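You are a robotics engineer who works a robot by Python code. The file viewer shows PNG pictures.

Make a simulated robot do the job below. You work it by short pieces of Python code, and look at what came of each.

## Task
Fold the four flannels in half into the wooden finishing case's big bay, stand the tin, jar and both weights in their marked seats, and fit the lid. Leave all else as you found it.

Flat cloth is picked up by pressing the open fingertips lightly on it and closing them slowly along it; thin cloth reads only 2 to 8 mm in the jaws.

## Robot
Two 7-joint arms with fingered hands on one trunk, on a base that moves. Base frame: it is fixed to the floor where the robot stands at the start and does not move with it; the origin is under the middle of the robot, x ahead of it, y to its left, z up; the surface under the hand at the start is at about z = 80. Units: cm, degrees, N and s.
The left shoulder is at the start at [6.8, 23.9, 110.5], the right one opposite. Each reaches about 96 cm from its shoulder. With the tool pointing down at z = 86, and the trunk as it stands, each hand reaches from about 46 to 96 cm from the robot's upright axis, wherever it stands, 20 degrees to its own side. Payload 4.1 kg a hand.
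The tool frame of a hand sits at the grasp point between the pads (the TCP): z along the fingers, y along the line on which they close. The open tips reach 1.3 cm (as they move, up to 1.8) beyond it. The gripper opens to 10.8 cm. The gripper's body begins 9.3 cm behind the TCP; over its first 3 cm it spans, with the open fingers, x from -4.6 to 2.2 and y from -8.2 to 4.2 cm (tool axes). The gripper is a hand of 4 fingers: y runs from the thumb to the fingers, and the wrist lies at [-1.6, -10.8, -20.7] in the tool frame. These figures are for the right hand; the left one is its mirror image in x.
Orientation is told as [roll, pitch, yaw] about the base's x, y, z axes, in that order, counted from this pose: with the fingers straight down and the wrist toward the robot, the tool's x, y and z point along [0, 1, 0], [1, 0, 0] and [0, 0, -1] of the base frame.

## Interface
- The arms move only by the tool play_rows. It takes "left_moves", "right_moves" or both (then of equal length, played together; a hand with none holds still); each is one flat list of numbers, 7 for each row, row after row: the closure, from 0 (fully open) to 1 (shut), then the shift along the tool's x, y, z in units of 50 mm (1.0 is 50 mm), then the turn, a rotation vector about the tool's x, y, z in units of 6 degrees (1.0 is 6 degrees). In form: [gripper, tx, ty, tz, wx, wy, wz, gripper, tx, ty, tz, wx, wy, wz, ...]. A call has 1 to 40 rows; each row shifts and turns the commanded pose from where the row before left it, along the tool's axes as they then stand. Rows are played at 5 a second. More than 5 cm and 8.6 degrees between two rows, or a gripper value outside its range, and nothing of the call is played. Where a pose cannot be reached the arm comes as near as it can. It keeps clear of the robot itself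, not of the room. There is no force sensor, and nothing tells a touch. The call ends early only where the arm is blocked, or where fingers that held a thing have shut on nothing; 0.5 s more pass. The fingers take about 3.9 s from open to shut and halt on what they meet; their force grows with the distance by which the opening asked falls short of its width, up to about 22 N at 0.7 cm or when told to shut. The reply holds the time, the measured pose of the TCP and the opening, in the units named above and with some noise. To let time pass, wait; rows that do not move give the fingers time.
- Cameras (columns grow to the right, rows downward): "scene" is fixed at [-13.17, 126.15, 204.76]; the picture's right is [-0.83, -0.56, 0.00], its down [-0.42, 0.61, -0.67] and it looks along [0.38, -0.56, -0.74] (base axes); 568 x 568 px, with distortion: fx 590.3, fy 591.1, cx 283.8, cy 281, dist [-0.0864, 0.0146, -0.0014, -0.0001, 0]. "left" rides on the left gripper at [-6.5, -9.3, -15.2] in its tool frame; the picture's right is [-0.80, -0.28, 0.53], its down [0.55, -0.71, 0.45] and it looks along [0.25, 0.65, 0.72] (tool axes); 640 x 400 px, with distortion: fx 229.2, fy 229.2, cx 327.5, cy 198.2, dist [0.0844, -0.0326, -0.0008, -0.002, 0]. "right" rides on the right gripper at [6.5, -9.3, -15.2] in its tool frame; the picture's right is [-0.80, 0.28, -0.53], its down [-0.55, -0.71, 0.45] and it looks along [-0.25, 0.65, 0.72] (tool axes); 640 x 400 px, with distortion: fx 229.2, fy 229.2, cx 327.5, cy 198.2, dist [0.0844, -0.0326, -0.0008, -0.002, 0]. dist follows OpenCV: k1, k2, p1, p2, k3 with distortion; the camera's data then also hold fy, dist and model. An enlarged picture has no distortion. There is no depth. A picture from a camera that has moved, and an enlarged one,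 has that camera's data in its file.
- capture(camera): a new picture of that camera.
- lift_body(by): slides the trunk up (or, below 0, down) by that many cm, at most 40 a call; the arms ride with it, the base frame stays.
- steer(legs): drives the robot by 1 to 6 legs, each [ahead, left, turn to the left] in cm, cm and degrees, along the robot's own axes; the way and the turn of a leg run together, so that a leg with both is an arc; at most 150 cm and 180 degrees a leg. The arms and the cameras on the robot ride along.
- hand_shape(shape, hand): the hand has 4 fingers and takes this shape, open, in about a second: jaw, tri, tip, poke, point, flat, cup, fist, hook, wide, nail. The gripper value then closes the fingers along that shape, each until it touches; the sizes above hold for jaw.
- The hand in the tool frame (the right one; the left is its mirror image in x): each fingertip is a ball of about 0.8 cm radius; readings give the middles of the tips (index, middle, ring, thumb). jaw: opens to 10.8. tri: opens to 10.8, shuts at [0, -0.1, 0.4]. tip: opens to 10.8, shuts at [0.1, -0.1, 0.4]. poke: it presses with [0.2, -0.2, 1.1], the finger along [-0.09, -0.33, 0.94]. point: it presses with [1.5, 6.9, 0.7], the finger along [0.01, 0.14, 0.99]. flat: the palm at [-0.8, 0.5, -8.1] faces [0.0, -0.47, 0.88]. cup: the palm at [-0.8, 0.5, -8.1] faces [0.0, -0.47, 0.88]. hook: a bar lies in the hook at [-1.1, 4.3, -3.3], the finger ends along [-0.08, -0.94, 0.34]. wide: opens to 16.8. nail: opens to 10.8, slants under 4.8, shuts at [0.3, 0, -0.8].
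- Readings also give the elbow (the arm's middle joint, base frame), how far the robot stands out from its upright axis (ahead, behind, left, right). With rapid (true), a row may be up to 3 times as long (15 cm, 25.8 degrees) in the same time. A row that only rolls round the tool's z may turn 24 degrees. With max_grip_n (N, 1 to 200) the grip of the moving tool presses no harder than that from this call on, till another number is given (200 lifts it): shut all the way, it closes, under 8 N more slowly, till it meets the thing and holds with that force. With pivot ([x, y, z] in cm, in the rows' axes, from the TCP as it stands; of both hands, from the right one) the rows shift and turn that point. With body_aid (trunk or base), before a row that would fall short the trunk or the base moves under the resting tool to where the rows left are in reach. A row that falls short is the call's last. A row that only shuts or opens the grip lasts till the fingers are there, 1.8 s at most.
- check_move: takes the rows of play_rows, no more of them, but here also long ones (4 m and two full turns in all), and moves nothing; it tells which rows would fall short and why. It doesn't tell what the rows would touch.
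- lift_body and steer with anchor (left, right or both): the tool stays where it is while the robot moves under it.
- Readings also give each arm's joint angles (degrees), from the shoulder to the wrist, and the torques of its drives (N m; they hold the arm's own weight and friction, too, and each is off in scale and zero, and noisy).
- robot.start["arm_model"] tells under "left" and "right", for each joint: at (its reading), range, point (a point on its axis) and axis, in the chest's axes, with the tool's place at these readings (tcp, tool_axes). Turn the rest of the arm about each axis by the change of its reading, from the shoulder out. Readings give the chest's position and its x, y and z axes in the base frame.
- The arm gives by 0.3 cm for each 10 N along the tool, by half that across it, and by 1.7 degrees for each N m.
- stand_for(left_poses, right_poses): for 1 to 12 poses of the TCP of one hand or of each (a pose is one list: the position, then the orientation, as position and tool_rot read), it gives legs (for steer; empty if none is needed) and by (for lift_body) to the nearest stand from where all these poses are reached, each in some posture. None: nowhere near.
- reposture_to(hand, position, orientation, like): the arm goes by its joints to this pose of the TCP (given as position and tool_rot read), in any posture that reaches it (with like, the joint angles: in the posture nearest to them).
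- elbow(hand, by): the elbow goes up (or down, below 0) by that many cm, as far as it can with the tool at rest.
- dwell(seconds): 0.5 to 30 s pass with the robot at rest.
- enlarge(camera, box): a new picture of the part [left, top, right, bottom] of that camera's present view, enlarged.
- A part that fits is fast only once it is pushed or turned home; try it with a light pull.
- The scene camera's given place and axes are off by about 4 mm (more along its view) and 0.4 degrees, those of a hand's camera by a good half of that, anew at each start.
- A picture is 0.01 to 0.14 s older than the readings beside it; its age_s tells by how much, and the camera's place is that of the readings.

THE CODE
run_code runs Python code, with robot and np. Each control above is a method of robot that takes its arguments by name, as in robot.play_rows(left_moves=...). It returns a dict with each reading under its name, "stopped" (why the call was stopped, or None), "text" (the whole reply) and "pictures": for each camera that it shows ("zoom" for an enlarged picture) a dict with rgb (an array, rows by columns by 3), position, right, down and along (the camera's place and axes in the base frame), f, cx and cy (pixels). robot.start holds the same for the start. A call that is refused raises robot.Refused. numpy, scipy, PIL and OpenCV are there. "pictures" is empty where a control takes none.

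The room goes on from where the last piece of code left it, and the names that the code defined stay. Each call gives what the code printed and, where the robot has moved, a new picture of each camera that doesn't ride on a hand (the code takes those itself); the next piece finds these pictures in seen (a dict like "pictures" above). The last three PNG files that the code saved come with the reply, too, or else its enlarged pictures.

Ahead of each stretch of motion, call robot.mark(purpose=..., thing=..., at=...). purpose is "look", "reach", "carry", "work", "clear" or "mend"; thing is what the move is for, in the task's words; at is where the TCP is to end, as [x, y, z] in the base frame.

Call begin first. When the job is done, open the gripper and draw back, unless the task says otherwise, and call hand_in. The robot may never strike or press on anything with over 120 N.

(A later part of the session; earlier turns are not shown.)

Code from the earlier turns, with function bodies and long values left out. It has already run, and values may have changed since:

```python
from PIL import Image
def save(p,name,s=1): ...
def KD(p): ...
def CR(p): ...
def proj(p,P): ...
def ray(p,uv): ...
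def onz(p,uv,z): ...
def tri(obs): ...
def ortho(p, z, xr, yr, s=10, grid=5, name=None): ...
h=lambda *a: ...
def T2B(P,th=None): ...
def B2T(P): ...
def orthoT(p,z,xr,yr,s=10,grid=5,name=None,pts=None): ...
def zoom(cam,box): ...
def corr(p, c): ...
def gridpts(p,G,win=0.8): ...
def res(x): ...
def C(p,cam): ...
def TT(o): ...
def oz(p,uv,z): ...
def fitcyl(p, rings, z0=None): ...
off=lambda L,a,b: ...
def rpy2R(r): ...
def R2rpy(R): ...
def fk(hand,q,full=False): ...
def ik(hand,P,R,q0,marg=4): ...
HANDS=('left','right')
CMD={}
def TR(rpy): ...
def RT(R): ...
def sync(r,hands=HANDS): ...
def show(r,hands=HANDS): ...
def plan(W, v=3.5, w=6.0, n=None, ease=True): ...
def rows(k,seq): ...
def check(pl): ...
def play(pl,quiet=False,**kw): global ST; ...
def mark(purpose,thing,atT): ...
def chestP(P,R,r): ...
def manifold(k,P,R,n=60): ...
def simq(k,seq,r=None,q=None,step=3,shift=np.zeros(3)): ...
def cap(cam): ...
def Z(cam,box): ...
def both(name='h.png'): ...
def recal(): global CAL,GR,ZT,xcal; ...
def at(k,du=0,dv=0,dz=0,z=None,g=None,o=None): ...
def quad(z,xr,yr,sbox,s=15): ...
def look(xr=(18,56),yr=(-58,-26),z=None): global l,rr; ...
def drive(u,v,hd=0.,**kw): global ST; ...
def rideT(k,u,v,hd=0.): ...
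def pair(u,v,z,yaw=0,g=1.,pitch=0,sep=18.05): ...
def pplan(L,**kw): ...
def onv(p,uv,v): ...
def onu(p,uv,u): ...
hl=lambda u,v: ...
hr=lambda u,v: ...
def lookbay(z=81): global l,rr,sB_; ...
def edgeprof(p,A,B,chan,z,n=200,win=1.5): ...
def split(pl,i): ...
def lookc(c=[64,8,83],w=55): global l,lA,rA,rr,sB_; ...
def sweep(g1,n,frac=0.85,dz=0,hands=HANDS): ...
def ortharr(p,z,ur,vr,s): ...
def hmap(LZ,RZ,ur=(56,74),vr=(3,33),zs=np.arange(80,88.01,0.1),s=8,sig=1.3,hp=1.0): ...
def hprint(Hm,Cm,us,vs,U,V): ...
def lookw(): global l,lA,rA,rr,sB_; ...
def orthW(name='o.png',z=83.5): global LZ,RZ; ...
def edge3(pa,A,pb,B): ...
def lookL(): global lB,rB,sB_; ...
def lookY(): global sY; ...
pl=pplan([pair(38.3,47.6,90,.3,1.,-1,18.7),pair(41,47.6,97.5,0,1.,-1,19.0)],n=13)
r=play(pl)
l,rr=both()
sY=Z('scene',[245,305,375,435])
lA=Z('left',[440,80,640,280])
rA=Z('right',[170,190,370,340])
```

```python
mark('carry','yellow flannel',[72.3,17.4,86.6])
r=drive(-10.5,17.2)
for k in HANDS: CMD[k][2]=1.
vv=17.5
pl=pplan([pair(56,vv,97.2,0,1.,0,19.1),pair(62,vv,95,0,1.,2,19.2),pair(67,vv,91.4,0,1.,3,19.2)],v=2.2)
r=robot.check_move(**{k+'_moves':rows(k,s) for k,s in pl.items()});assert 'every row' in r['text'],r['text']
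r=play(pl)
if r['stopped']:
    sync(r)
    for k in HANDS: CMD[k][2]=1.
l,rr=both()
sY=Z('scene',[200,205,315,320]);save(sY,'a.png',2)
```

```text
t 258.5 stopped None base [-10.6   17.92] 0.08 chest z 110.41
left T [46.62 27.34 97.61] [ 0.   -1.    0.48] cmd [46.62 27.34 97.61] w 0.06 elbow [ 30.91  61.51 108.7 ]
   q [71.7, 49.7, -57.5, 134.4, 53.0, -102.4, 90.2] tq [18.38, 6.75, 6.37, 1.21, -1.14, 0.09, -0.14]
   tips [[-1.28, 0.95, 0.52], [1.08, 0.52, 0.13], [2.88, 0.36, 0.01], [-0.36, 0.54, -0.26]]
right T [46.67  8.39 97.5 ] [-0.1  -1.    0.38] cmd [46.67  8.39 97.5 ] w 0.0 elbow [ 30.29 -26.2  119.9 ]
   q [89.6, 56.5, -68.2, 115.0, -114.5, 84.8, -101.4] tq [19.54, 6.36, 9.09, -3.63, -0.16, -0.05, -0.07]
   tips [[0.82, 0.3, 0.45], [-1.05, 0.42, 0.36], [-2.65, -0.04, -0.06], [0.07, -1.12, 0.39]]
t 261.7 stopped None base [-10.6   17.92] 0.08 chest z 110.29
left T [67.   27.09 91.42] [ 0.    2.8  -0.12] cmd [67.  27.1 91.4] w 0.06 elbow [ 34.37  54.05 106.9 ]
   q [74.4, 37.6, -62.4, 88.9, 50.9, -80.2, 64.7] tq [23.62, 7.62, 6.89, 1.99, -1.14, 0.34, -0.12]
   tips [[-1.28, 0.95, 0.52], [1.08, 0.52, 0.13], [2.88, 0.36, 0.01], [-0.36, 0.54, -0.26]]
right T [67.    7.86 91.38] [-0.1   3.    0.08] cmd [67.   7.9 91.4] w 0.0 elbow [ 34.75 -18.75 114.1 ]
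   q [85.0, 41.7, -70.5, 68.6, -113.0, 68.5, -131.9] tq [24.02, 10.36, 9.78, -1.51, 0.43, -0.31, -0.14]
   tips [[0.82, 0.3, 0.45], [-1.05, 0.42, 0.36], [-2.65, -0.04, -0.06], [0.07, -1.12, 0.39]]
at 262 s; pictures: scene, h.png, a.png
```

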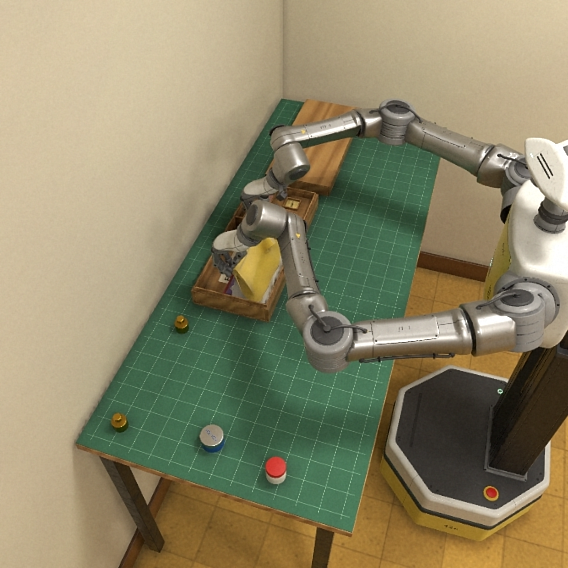

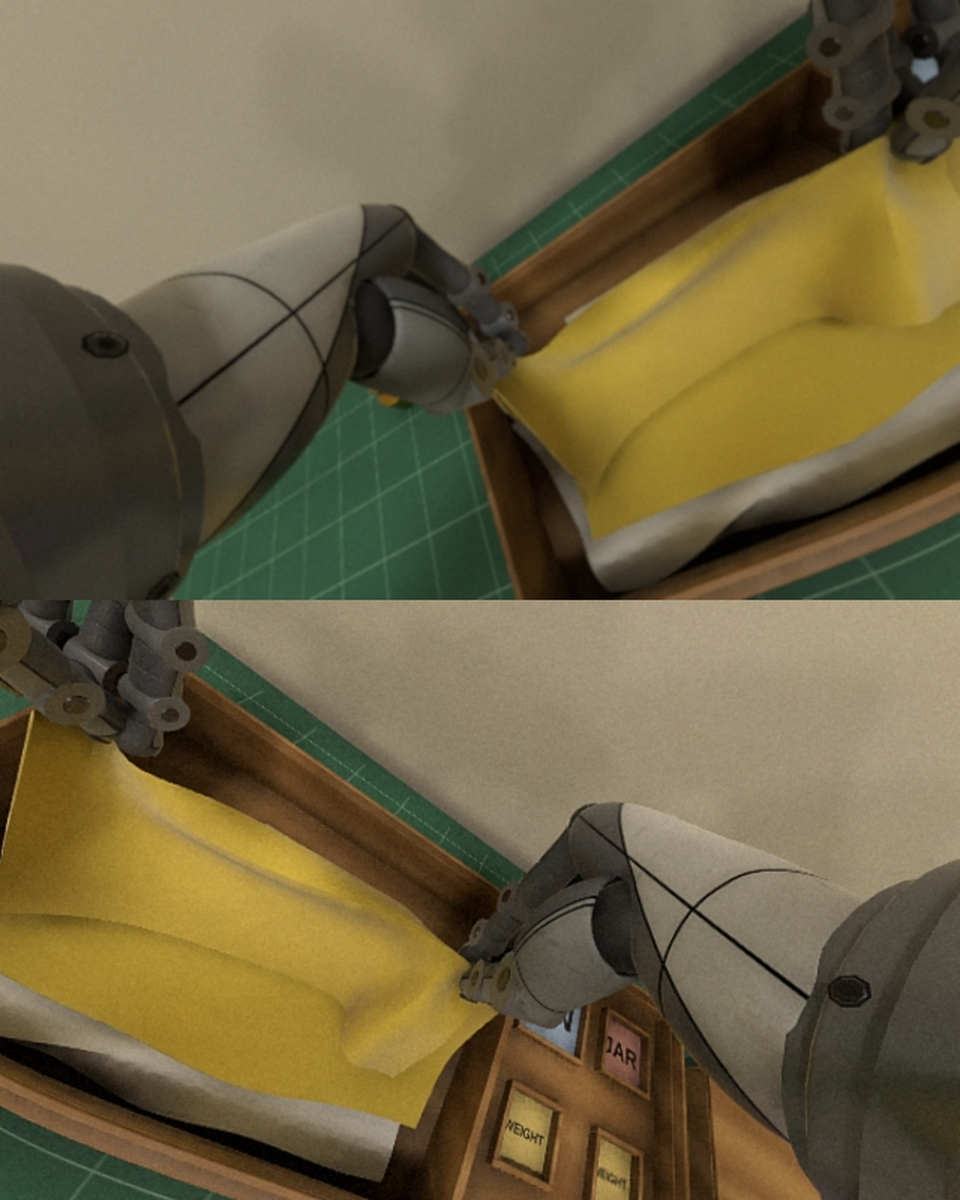

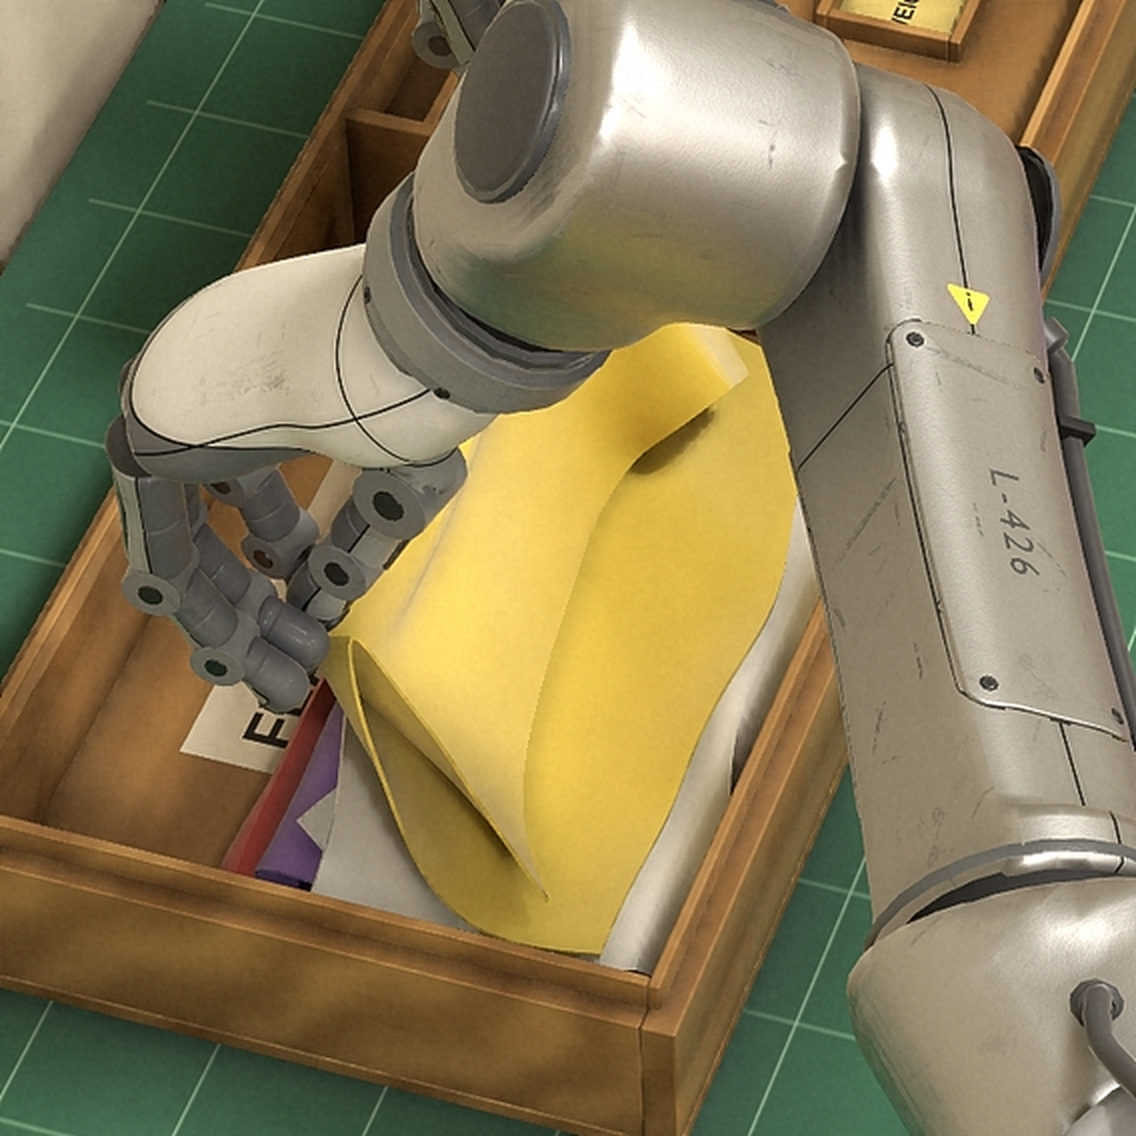

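```python
Image.fromarray(orthW(z=82.5)).save('o.png')
print('TL',TT([(sY,h(547,899)),(l,hl(590,505))]))
print('BL',TT([(sY,h(598,952)),(l,hl(593,540))]))
print('TR',TT([(sY,h(749,377)),(rr,hr(395,1076))]))
print('BR',TT([(sY,h(764,343)),(rr,hr(419,1128))]))
lA=Z('left',[330,250,490,400]);save(lA,'a.png',2);rA=Z('right',[170,220,370,400]);save(rA,'b.png',2)
```

```text
TL (array([60.74, 28.24, 82.94]), [0.12, 0.12])
BL (array([59.1 , 29.12, 82.3 ]), [0.01, 0.01])
TR (array([61.85,  7.65, 83.57]), [0.07, 0.07])
BR (array([61.05,  5.31, 83.24]), [0.98, 0.98])
at 262 s; pictures: o.png, a.png, b.png
```

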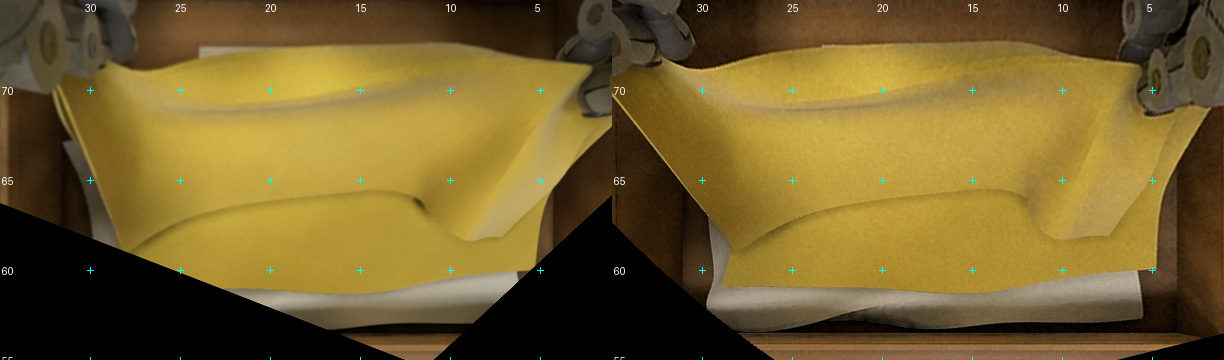

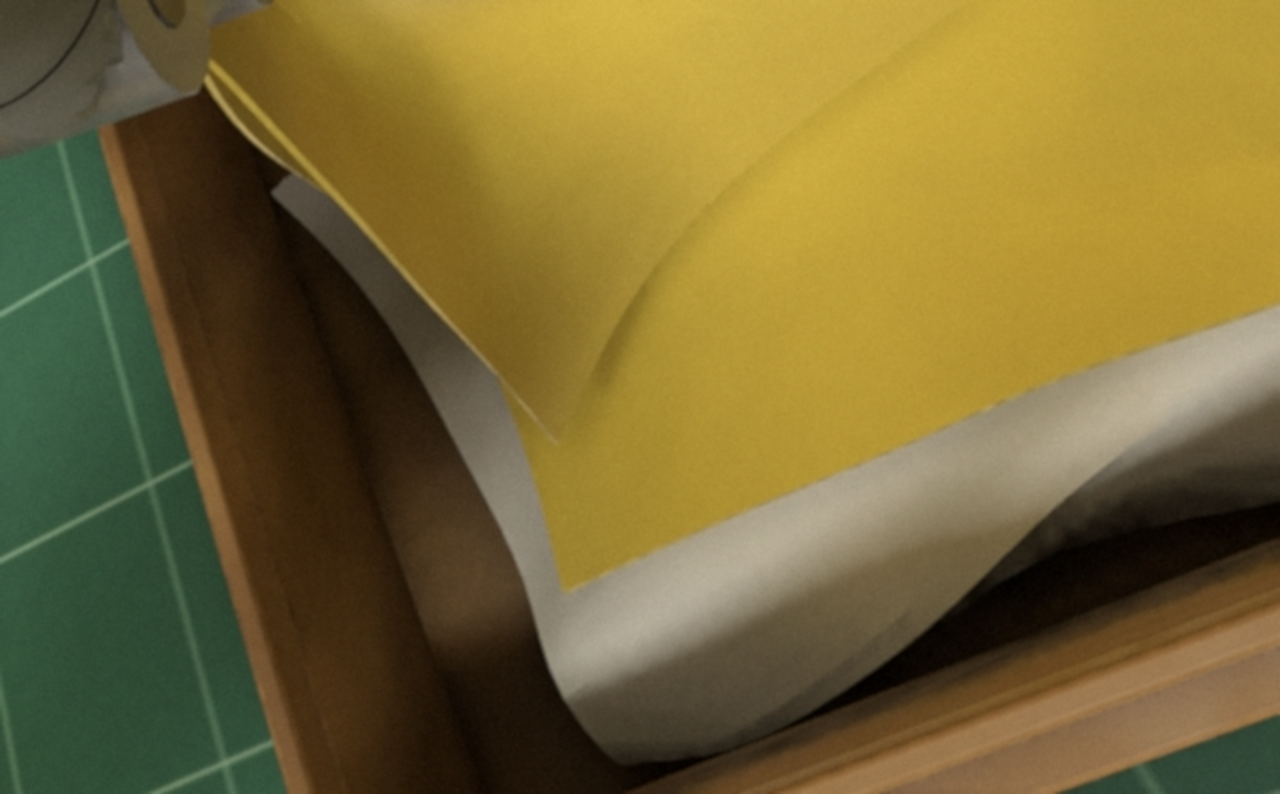

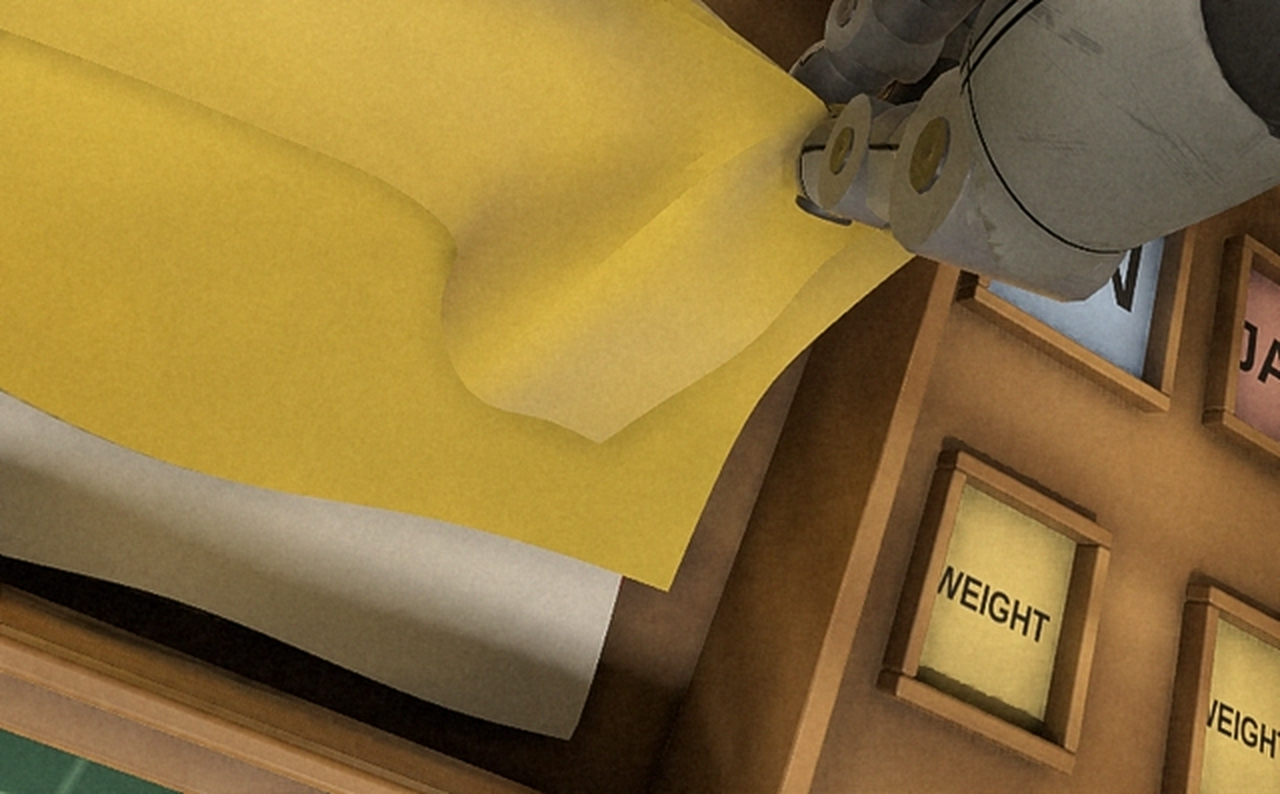

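```python
mark('mend','yellow flannel',[62.7,17.5,93.8])
pl=pplan([pair(65.3,vv,93.3,0,1.,3,19.2),pair(62.7,vv,93.9,0,1.,4,19.2)],n=8)
r=play(pl)
if r['stopped']:
    sync(r)
    for k in HANDS: CMD[k][2]=1.
def lookY2():
    global l,rr,sY
    l,rr=both()
    sY=Z('scene',[200,205,315,320]);save(sY,'a.png',2)
    Image.fromarray(orthW(z=82.5)).save('o.png')
lookY2()
```

```text
t 264.3 stopped None base [-10.6   17.92] 0.08 chest z 110.42
left T [62.73 27.11 93.86] [-0.1   4.1  -0.02] cmd [62.7 27.1 93.9] w 0.06 elbow [ 33.62  56.14 108.1 ]
   q [74.7, 41.2, -61.1, 98.7, 53.7, -85.8, 69.1] tq [23.6, 7.29, 7.44, 1.45, -1.03, 0.32, -0.21]
   tips [[-1.28, 0.95, 0.52], [1.08, 0.52, 0.13], [2.88, 0.36, 0.01], [-0.36, 0.54, -0.26]]
right T [62.71  7.87 93.84] [0.2  3.9  0.08] cmd [62.7  7.9 93.9] w 0.0 elbow [ 33.66 -21.04 116.  ]
   q [86.3, 46.2, -70.2, 78.7, -111.8, 72.8, -126.4] tq [22.4, 8.94, 10.24, -2.37, 0.52, -0.2, -0.12]
   tips [[0.82, 0.3, 0.45], [-1.05, 0.42, 0.36], [-2.65, -0.04, -0.06], [0.07, -1.12, 0.39]]
at 265 s; pictures: scene, h.png, a.png, o.png
```

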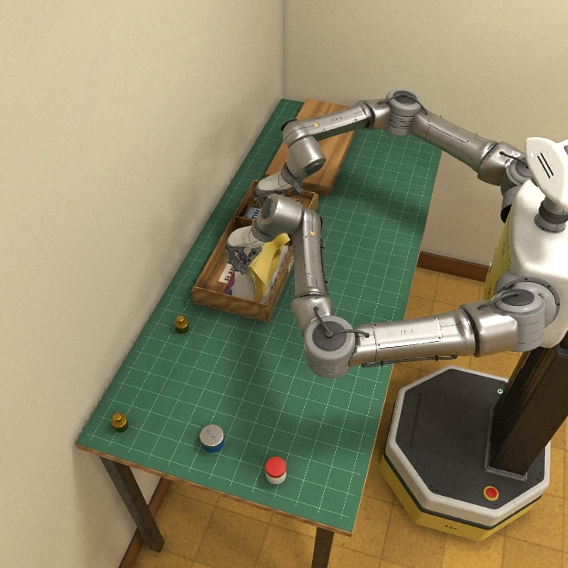

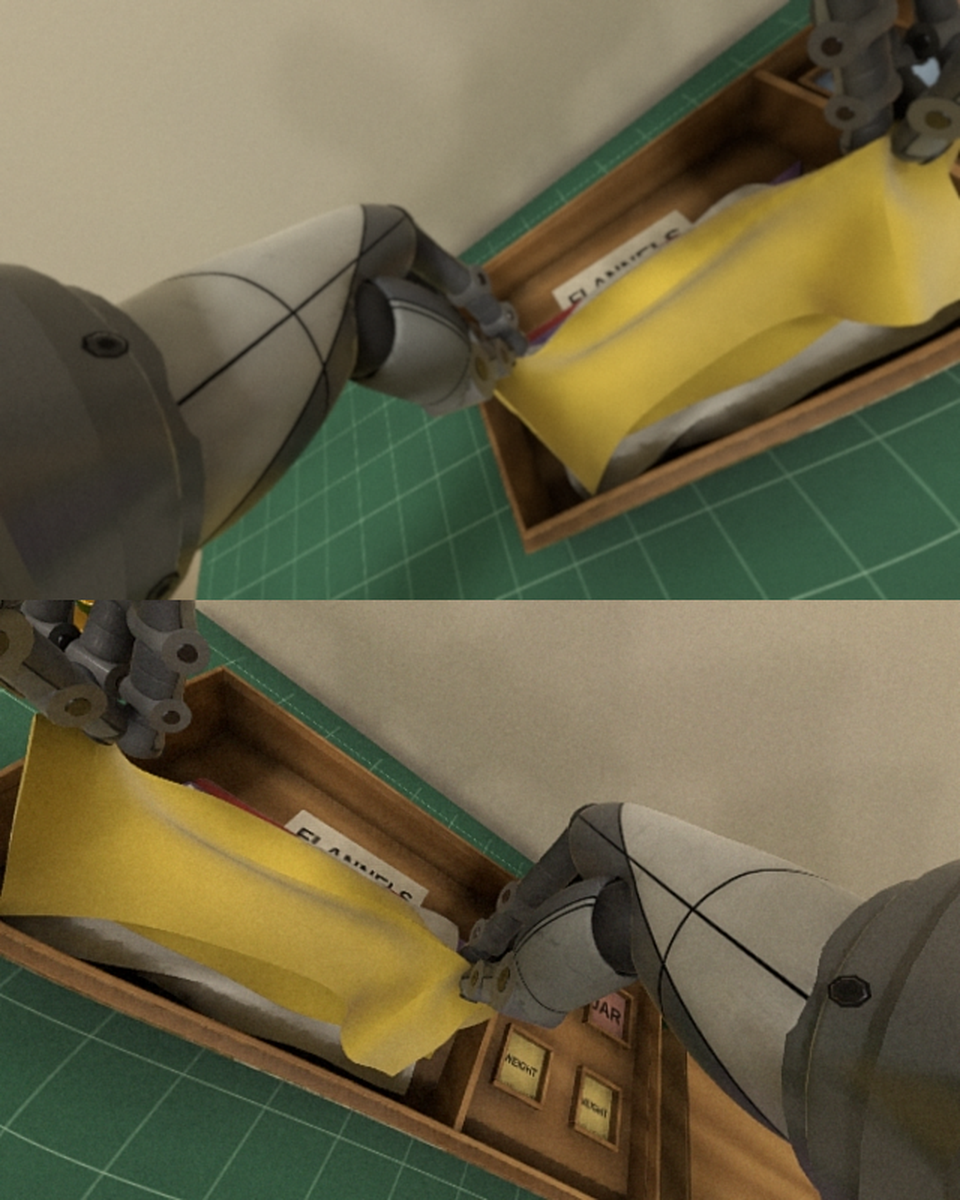

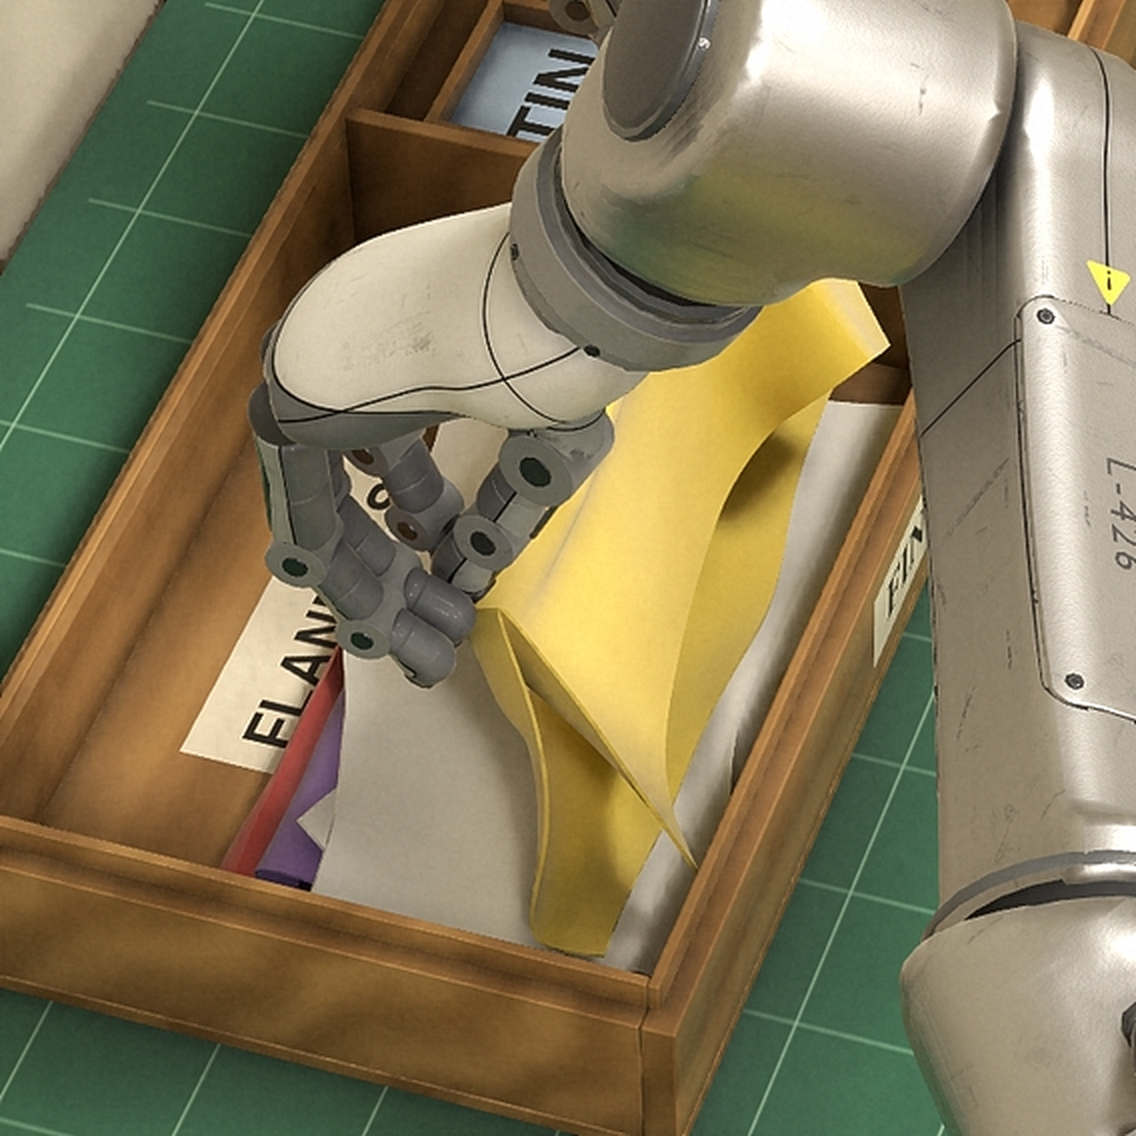

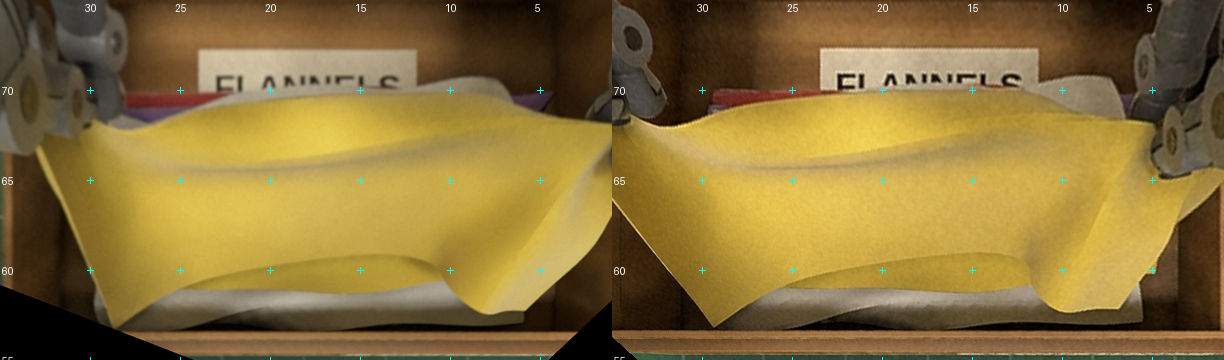

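```python
mark('carry','yellow flannel',[70.5,17.5,86.7])
pl=pplan([pair(63.4,vv,92.5,0,1.,4,19.2),pair(65.9,vv,90.4,0,1.,4,19.2),pair(68.5,vv,88.3,0,1.,4,19.2),pair(70.5,vv,86.7,0,1.,4,19.2)],n=14)
r=robot.check_move(**{k+'_moves':rows(k,s) for k,s in pl.items()});assert 'every row' in r['text'],r['text']
r=play(pl)
if r['stopped']:
    sync(r)
    for k in HANDS: CMD[k][2]=1.
lookY2()
```

```text
t 268.1 stopped None base [-10.6   17.92] 0.08 chest z 110.42
left T [70.51 27.06 86.69] [ 0.1   3.9  -0.02] cmd [70.5 27.1 86.7] w 0.06 elbow [ 34.89  51.19 104.99]
   q [73.3, 32.5, -64.4, 77.1, 50.0, -73.7, 60.0] tq [24.89, 7.94, 6.57, 2.19, -1.12, 0.37, -0.09]
   tips [[-1.28, 0.95, 0.52], [1.08, 0.52, 0.13], [2.88, 0.36, 0.01], [-0.36, 0.54, -0.26]]
right T [70.55  7.91 86.62] [ 0.2   4.   -0.02] cmd [70.5  7.9 86.7] w 0.0 elbow [ 35.73 -15.71 111.3 ]
   q [82.4, 35.9, -71.1, 56.3, -112.6, 63.0, -138.3] tq [25.35, 10.97, 9.55, -0.38, 0.56, -0.34, -0.07]
   tips [[0.82, 0.3, 0.45], [-1.05, 0.42, 0.36], [-2.65, -0.04, -0.06], [0.07, -1.12, 0.39]]
at 268 s; pictures: scene, h.png, a.png, o.png
```

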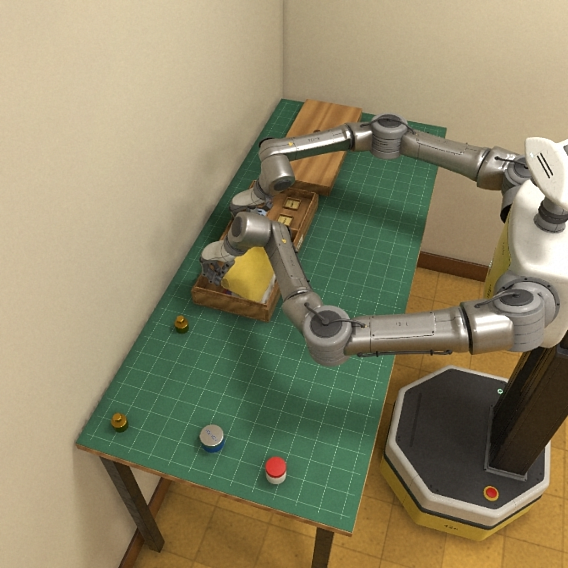

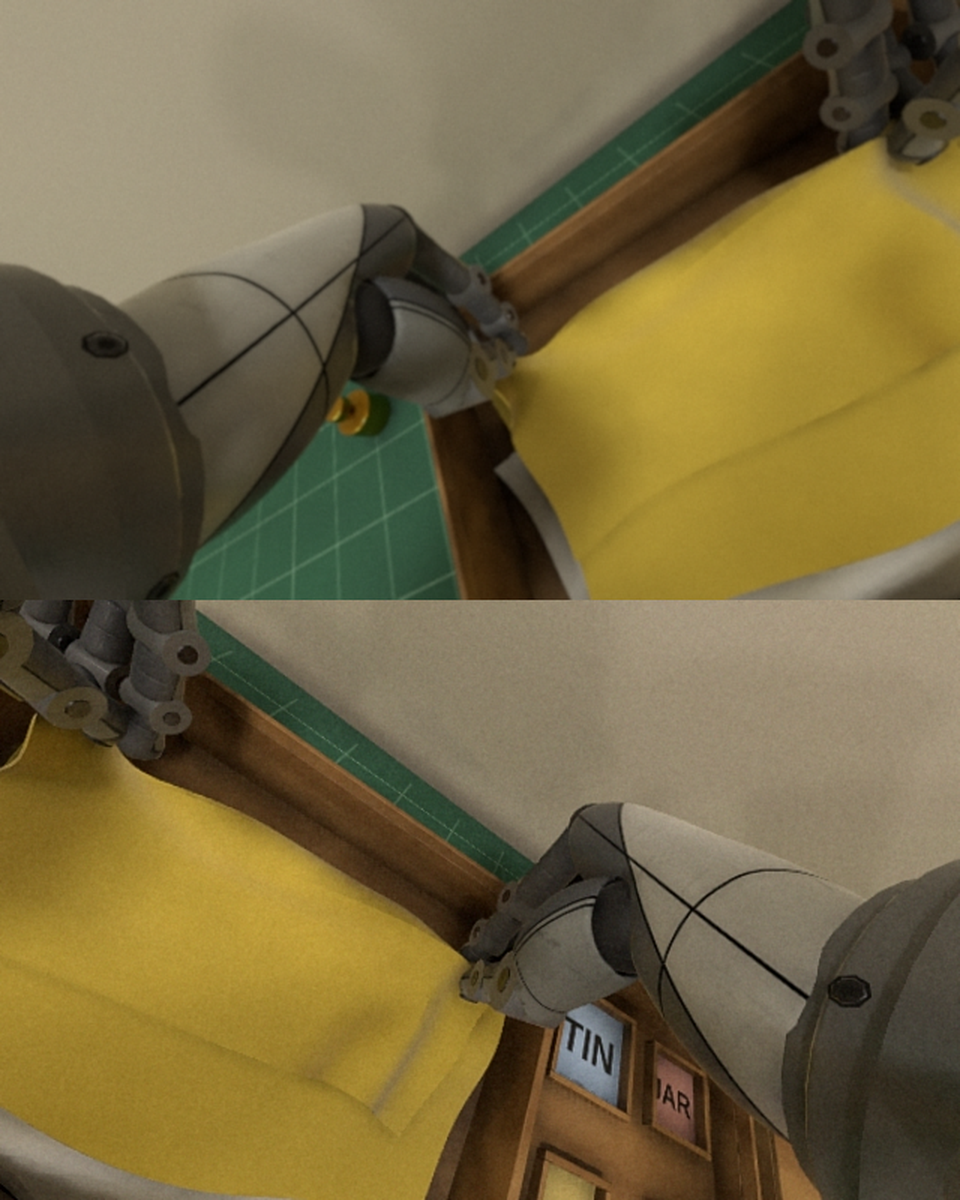

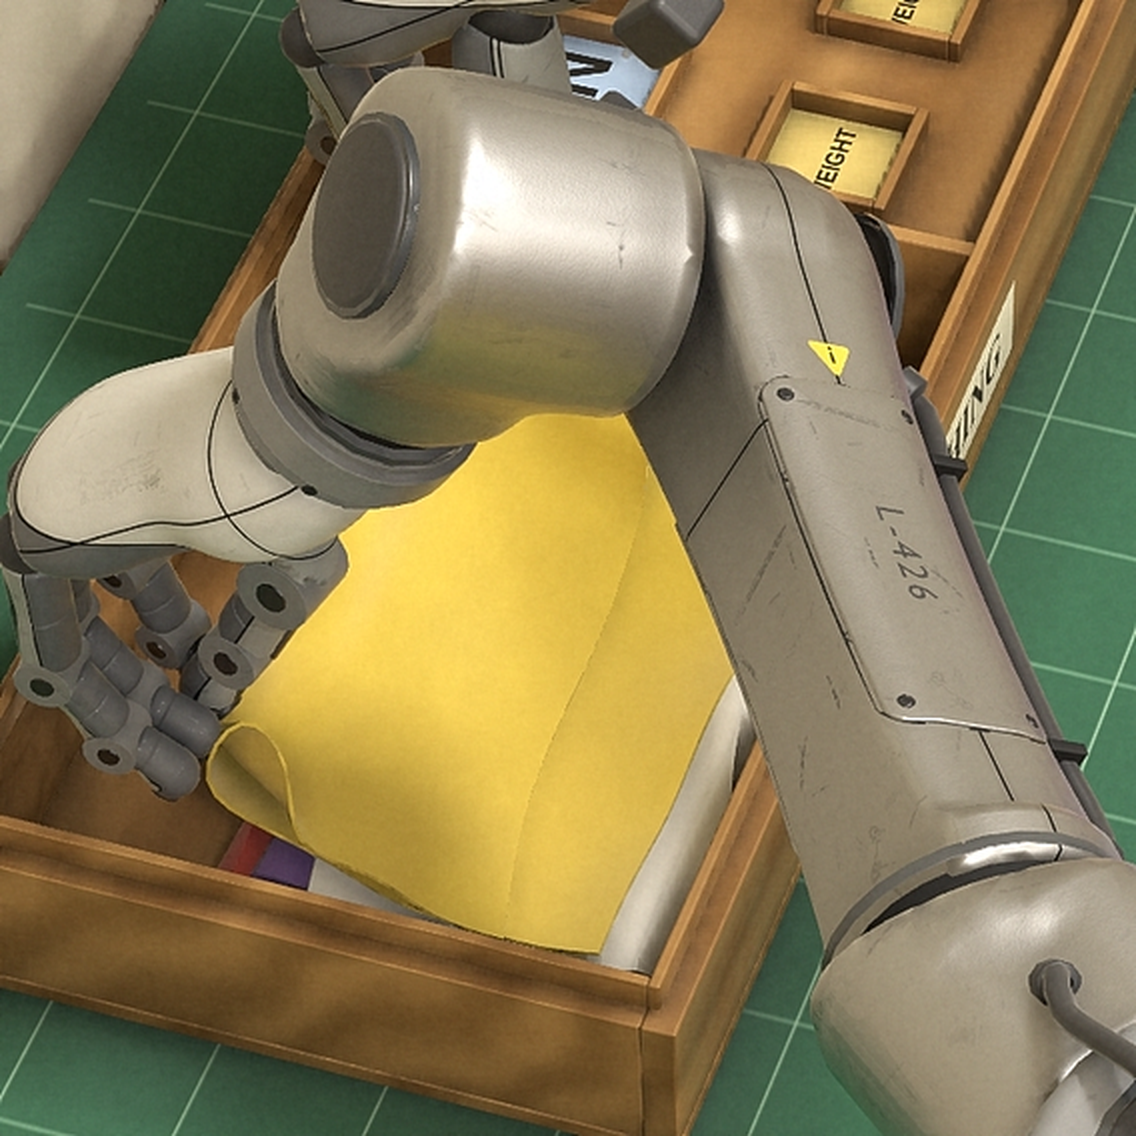

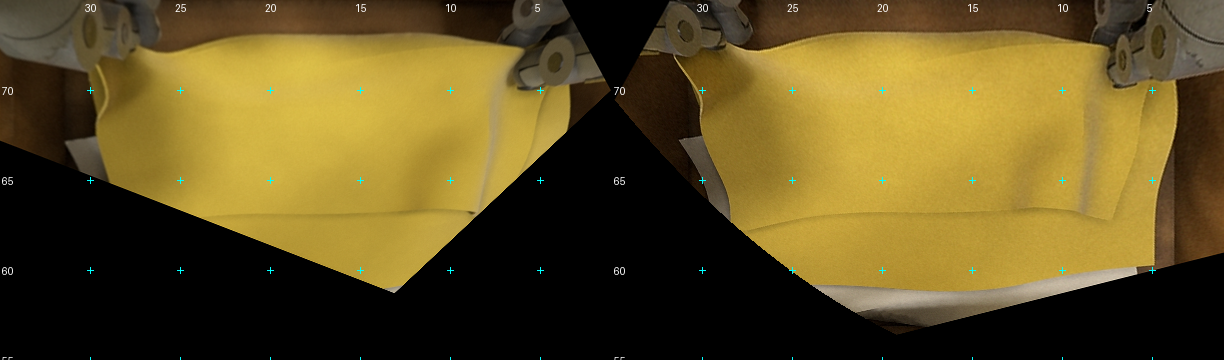

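```python
mark('mend','yellow flannel',[66.3,17.5,95.3])
pl=pplan([pair(70.3,vv,90.5,0,1.,4,19.2),pair(68.5,vv,94,0,1.,4,19.2),pair(66.3,vv,95.3,0,1.,4,19.2)],n=11)
r=play(pl)
if r['stopped']:
    sync(r)
    for k in HANDS: CMD[k][2]=1.
lookY2()
```

```text
t 270.8 stopped None base [-10.6   17.92] 0.08 chest z 110.44
left T [66.29 27.08 95.25] [ 0.1   3.8  -0.02] cmd [66.3 27.1 95.3] w 0.06 elbow [ 34.59  54.09 109.2 ]
   q [77.3, 38.5, -60.8, 89.9, 54.7, -83.7, 64.0] tq [24.28, 7.64, 7.13, 1.55, -1.04, 0.28, -0.19]
   tips [[-1.28, 0.95, 0.52], [1.08, 0.52, 0.13], [2.88, 0.36, 0.01], [-0.36, 0.54, -0.26]]
right T [66.33  7.88 95.24] [ 0.2   3.9  -0.02] cmd [66.3  7.9 95.3] w 0.0 elbow [ 34.5  -18.89 116.4 ]
   q [87.9, 43.0, -70.1, 69.0, -109.8, 71.5, -132.9] tq [24.23, 9.41, 10.33, -2.42, 0.62, -0.23, -0.11]
   tips [[0.82, 0.3, 0.45], [-1.05, 0.42, 0.36], [-2.65, -0.04, -0.06], [0.07, -1.12, 0.39]]
at 271 s; pictures: scene, h.png, a.png, o.png
```

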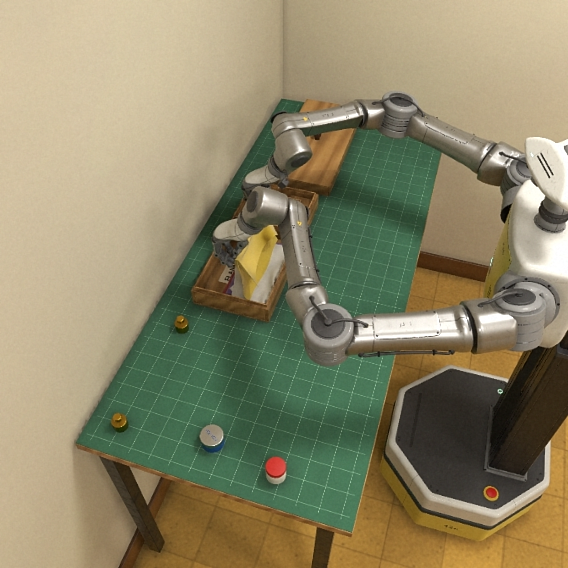

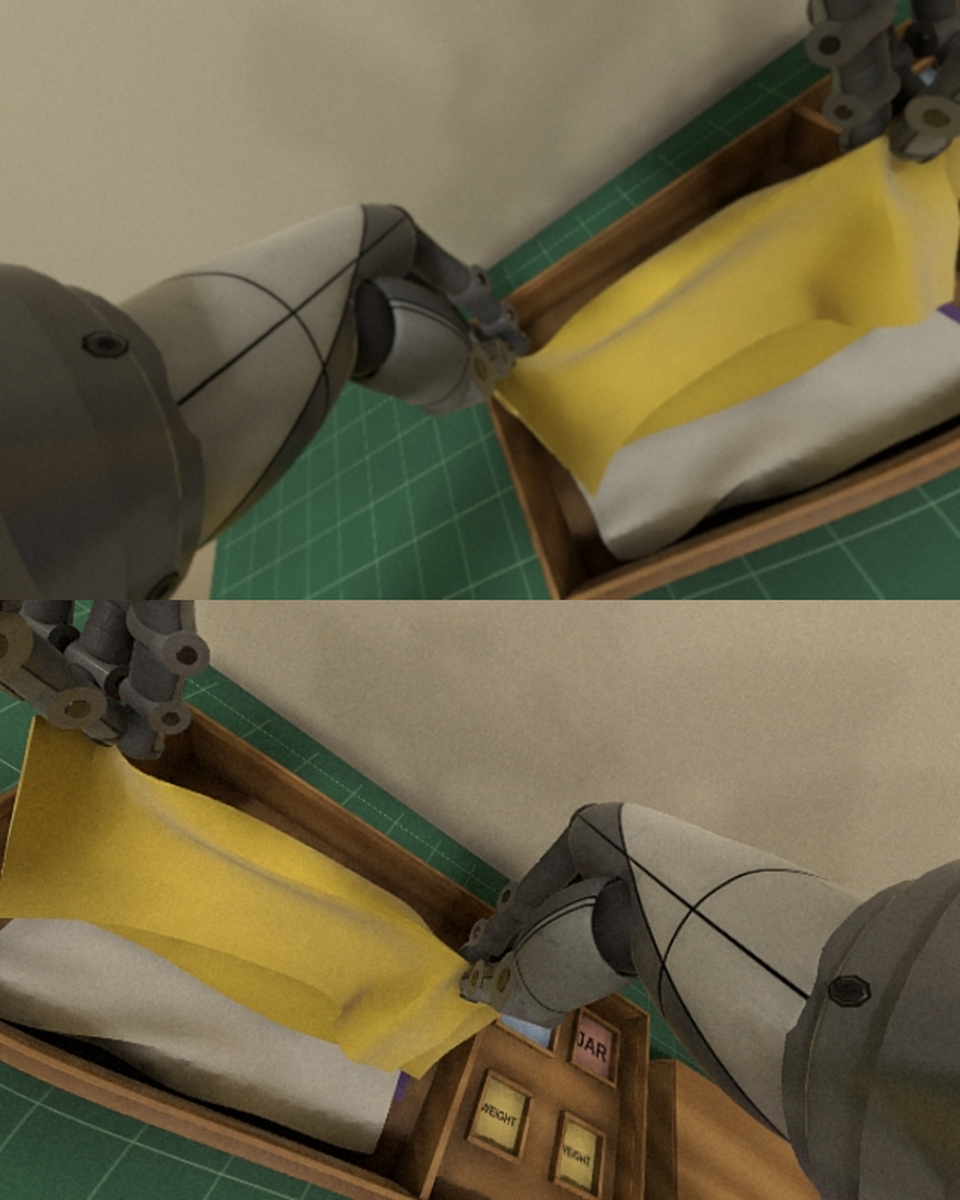

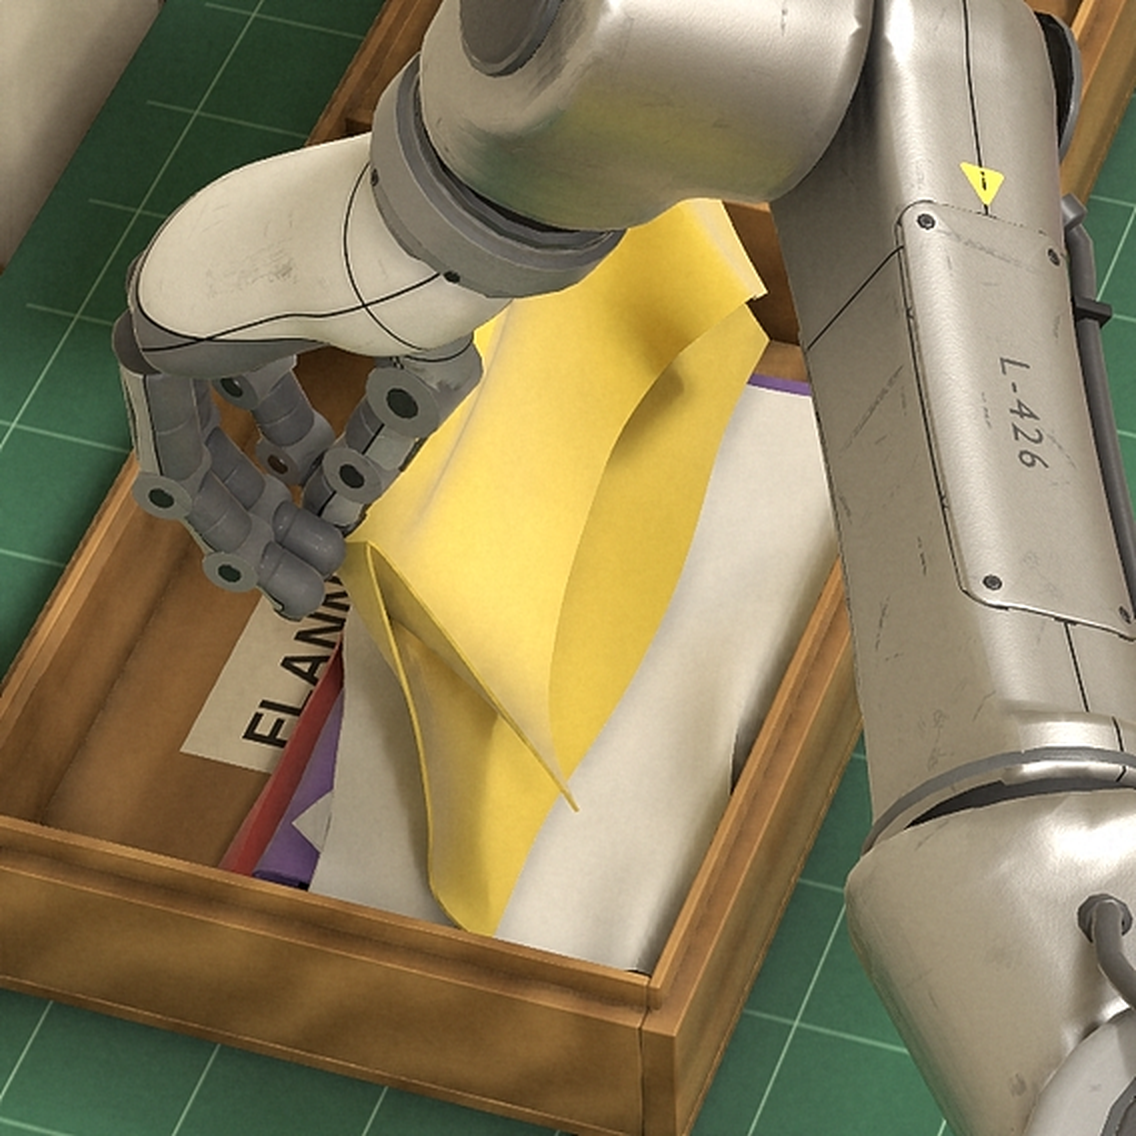

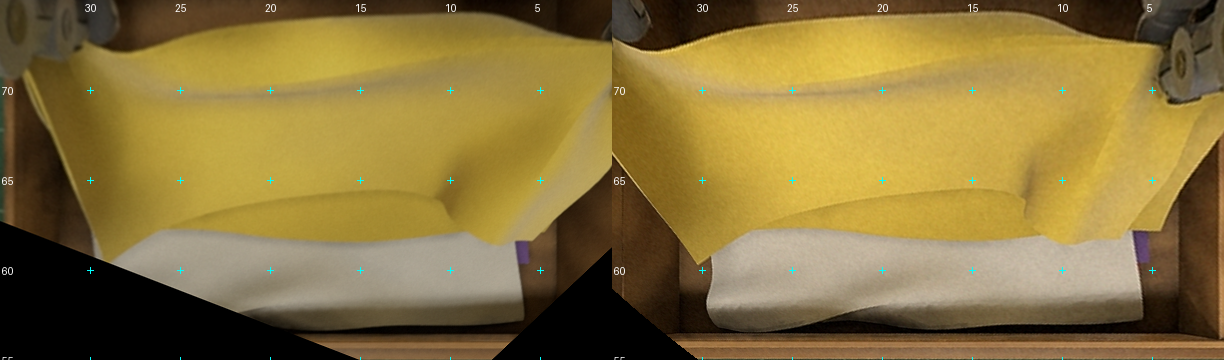

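```python
mark('carry','yellow flannel',[70.6,17.5,86.7])
pl=pplan([pair(65.5,vv,93.2,0,1.,4,19.2),pair(66.9,vv,90.7,0,1.,4,19.2),pair(69.0,vv,88.3,0,1.,4,19.2),pair(70.6,vv,86.7,0,1.,4,19.2)],n=14)
r=play(pl)
if r['stopped']:
    sync(r)
    for k in HANDS: CMD[k][2]=1.
lookY2()
```

```text
t 274.4 stopped None base [-10.6   17.92] 0.08 chest z 110.38
left T [70.62 27.12 86.73] [ 0.1   3.9  -0.02] cmd [70.6 27.1 86.7] w 0.06 elbow [ 35.01  51.26 105.3 ]
   q [73.8, 32.8, -65.2, 76.8, 50.6, -73.2, 60.2] tq [25.65, 7.05, 6.4, 1.97, -1.05, 0.39, -0.2]
   tips [[-1.28, 0.95, 0.52], [1.08, 0.52, 0.13], [2.88, 0.36, 0.01], [-0.36, 0.54, -0.26]]
right T [70.65  7.93 86.64] [0.2  4.   0.08] cmd [70.6  7.9 86.7] w 0.0 elbow [ 35.76 -15.61 111.4 ]
   q [82.7, 35.8, -71.7, 55.9, -112.1, 62.7, -138.4] tq [25.06, 10.37, 8.86, -0.69, 0.57, -0.37, -0.03]
   tips [[0.82, 0.3, 0.45], [-1.05, 0.42, 0.36], [-2.65, -0.04, -0.06], [0.07, -1.12, 0.39]]
at 274 s; pictures: scene, h.png, a.png, o.png
```

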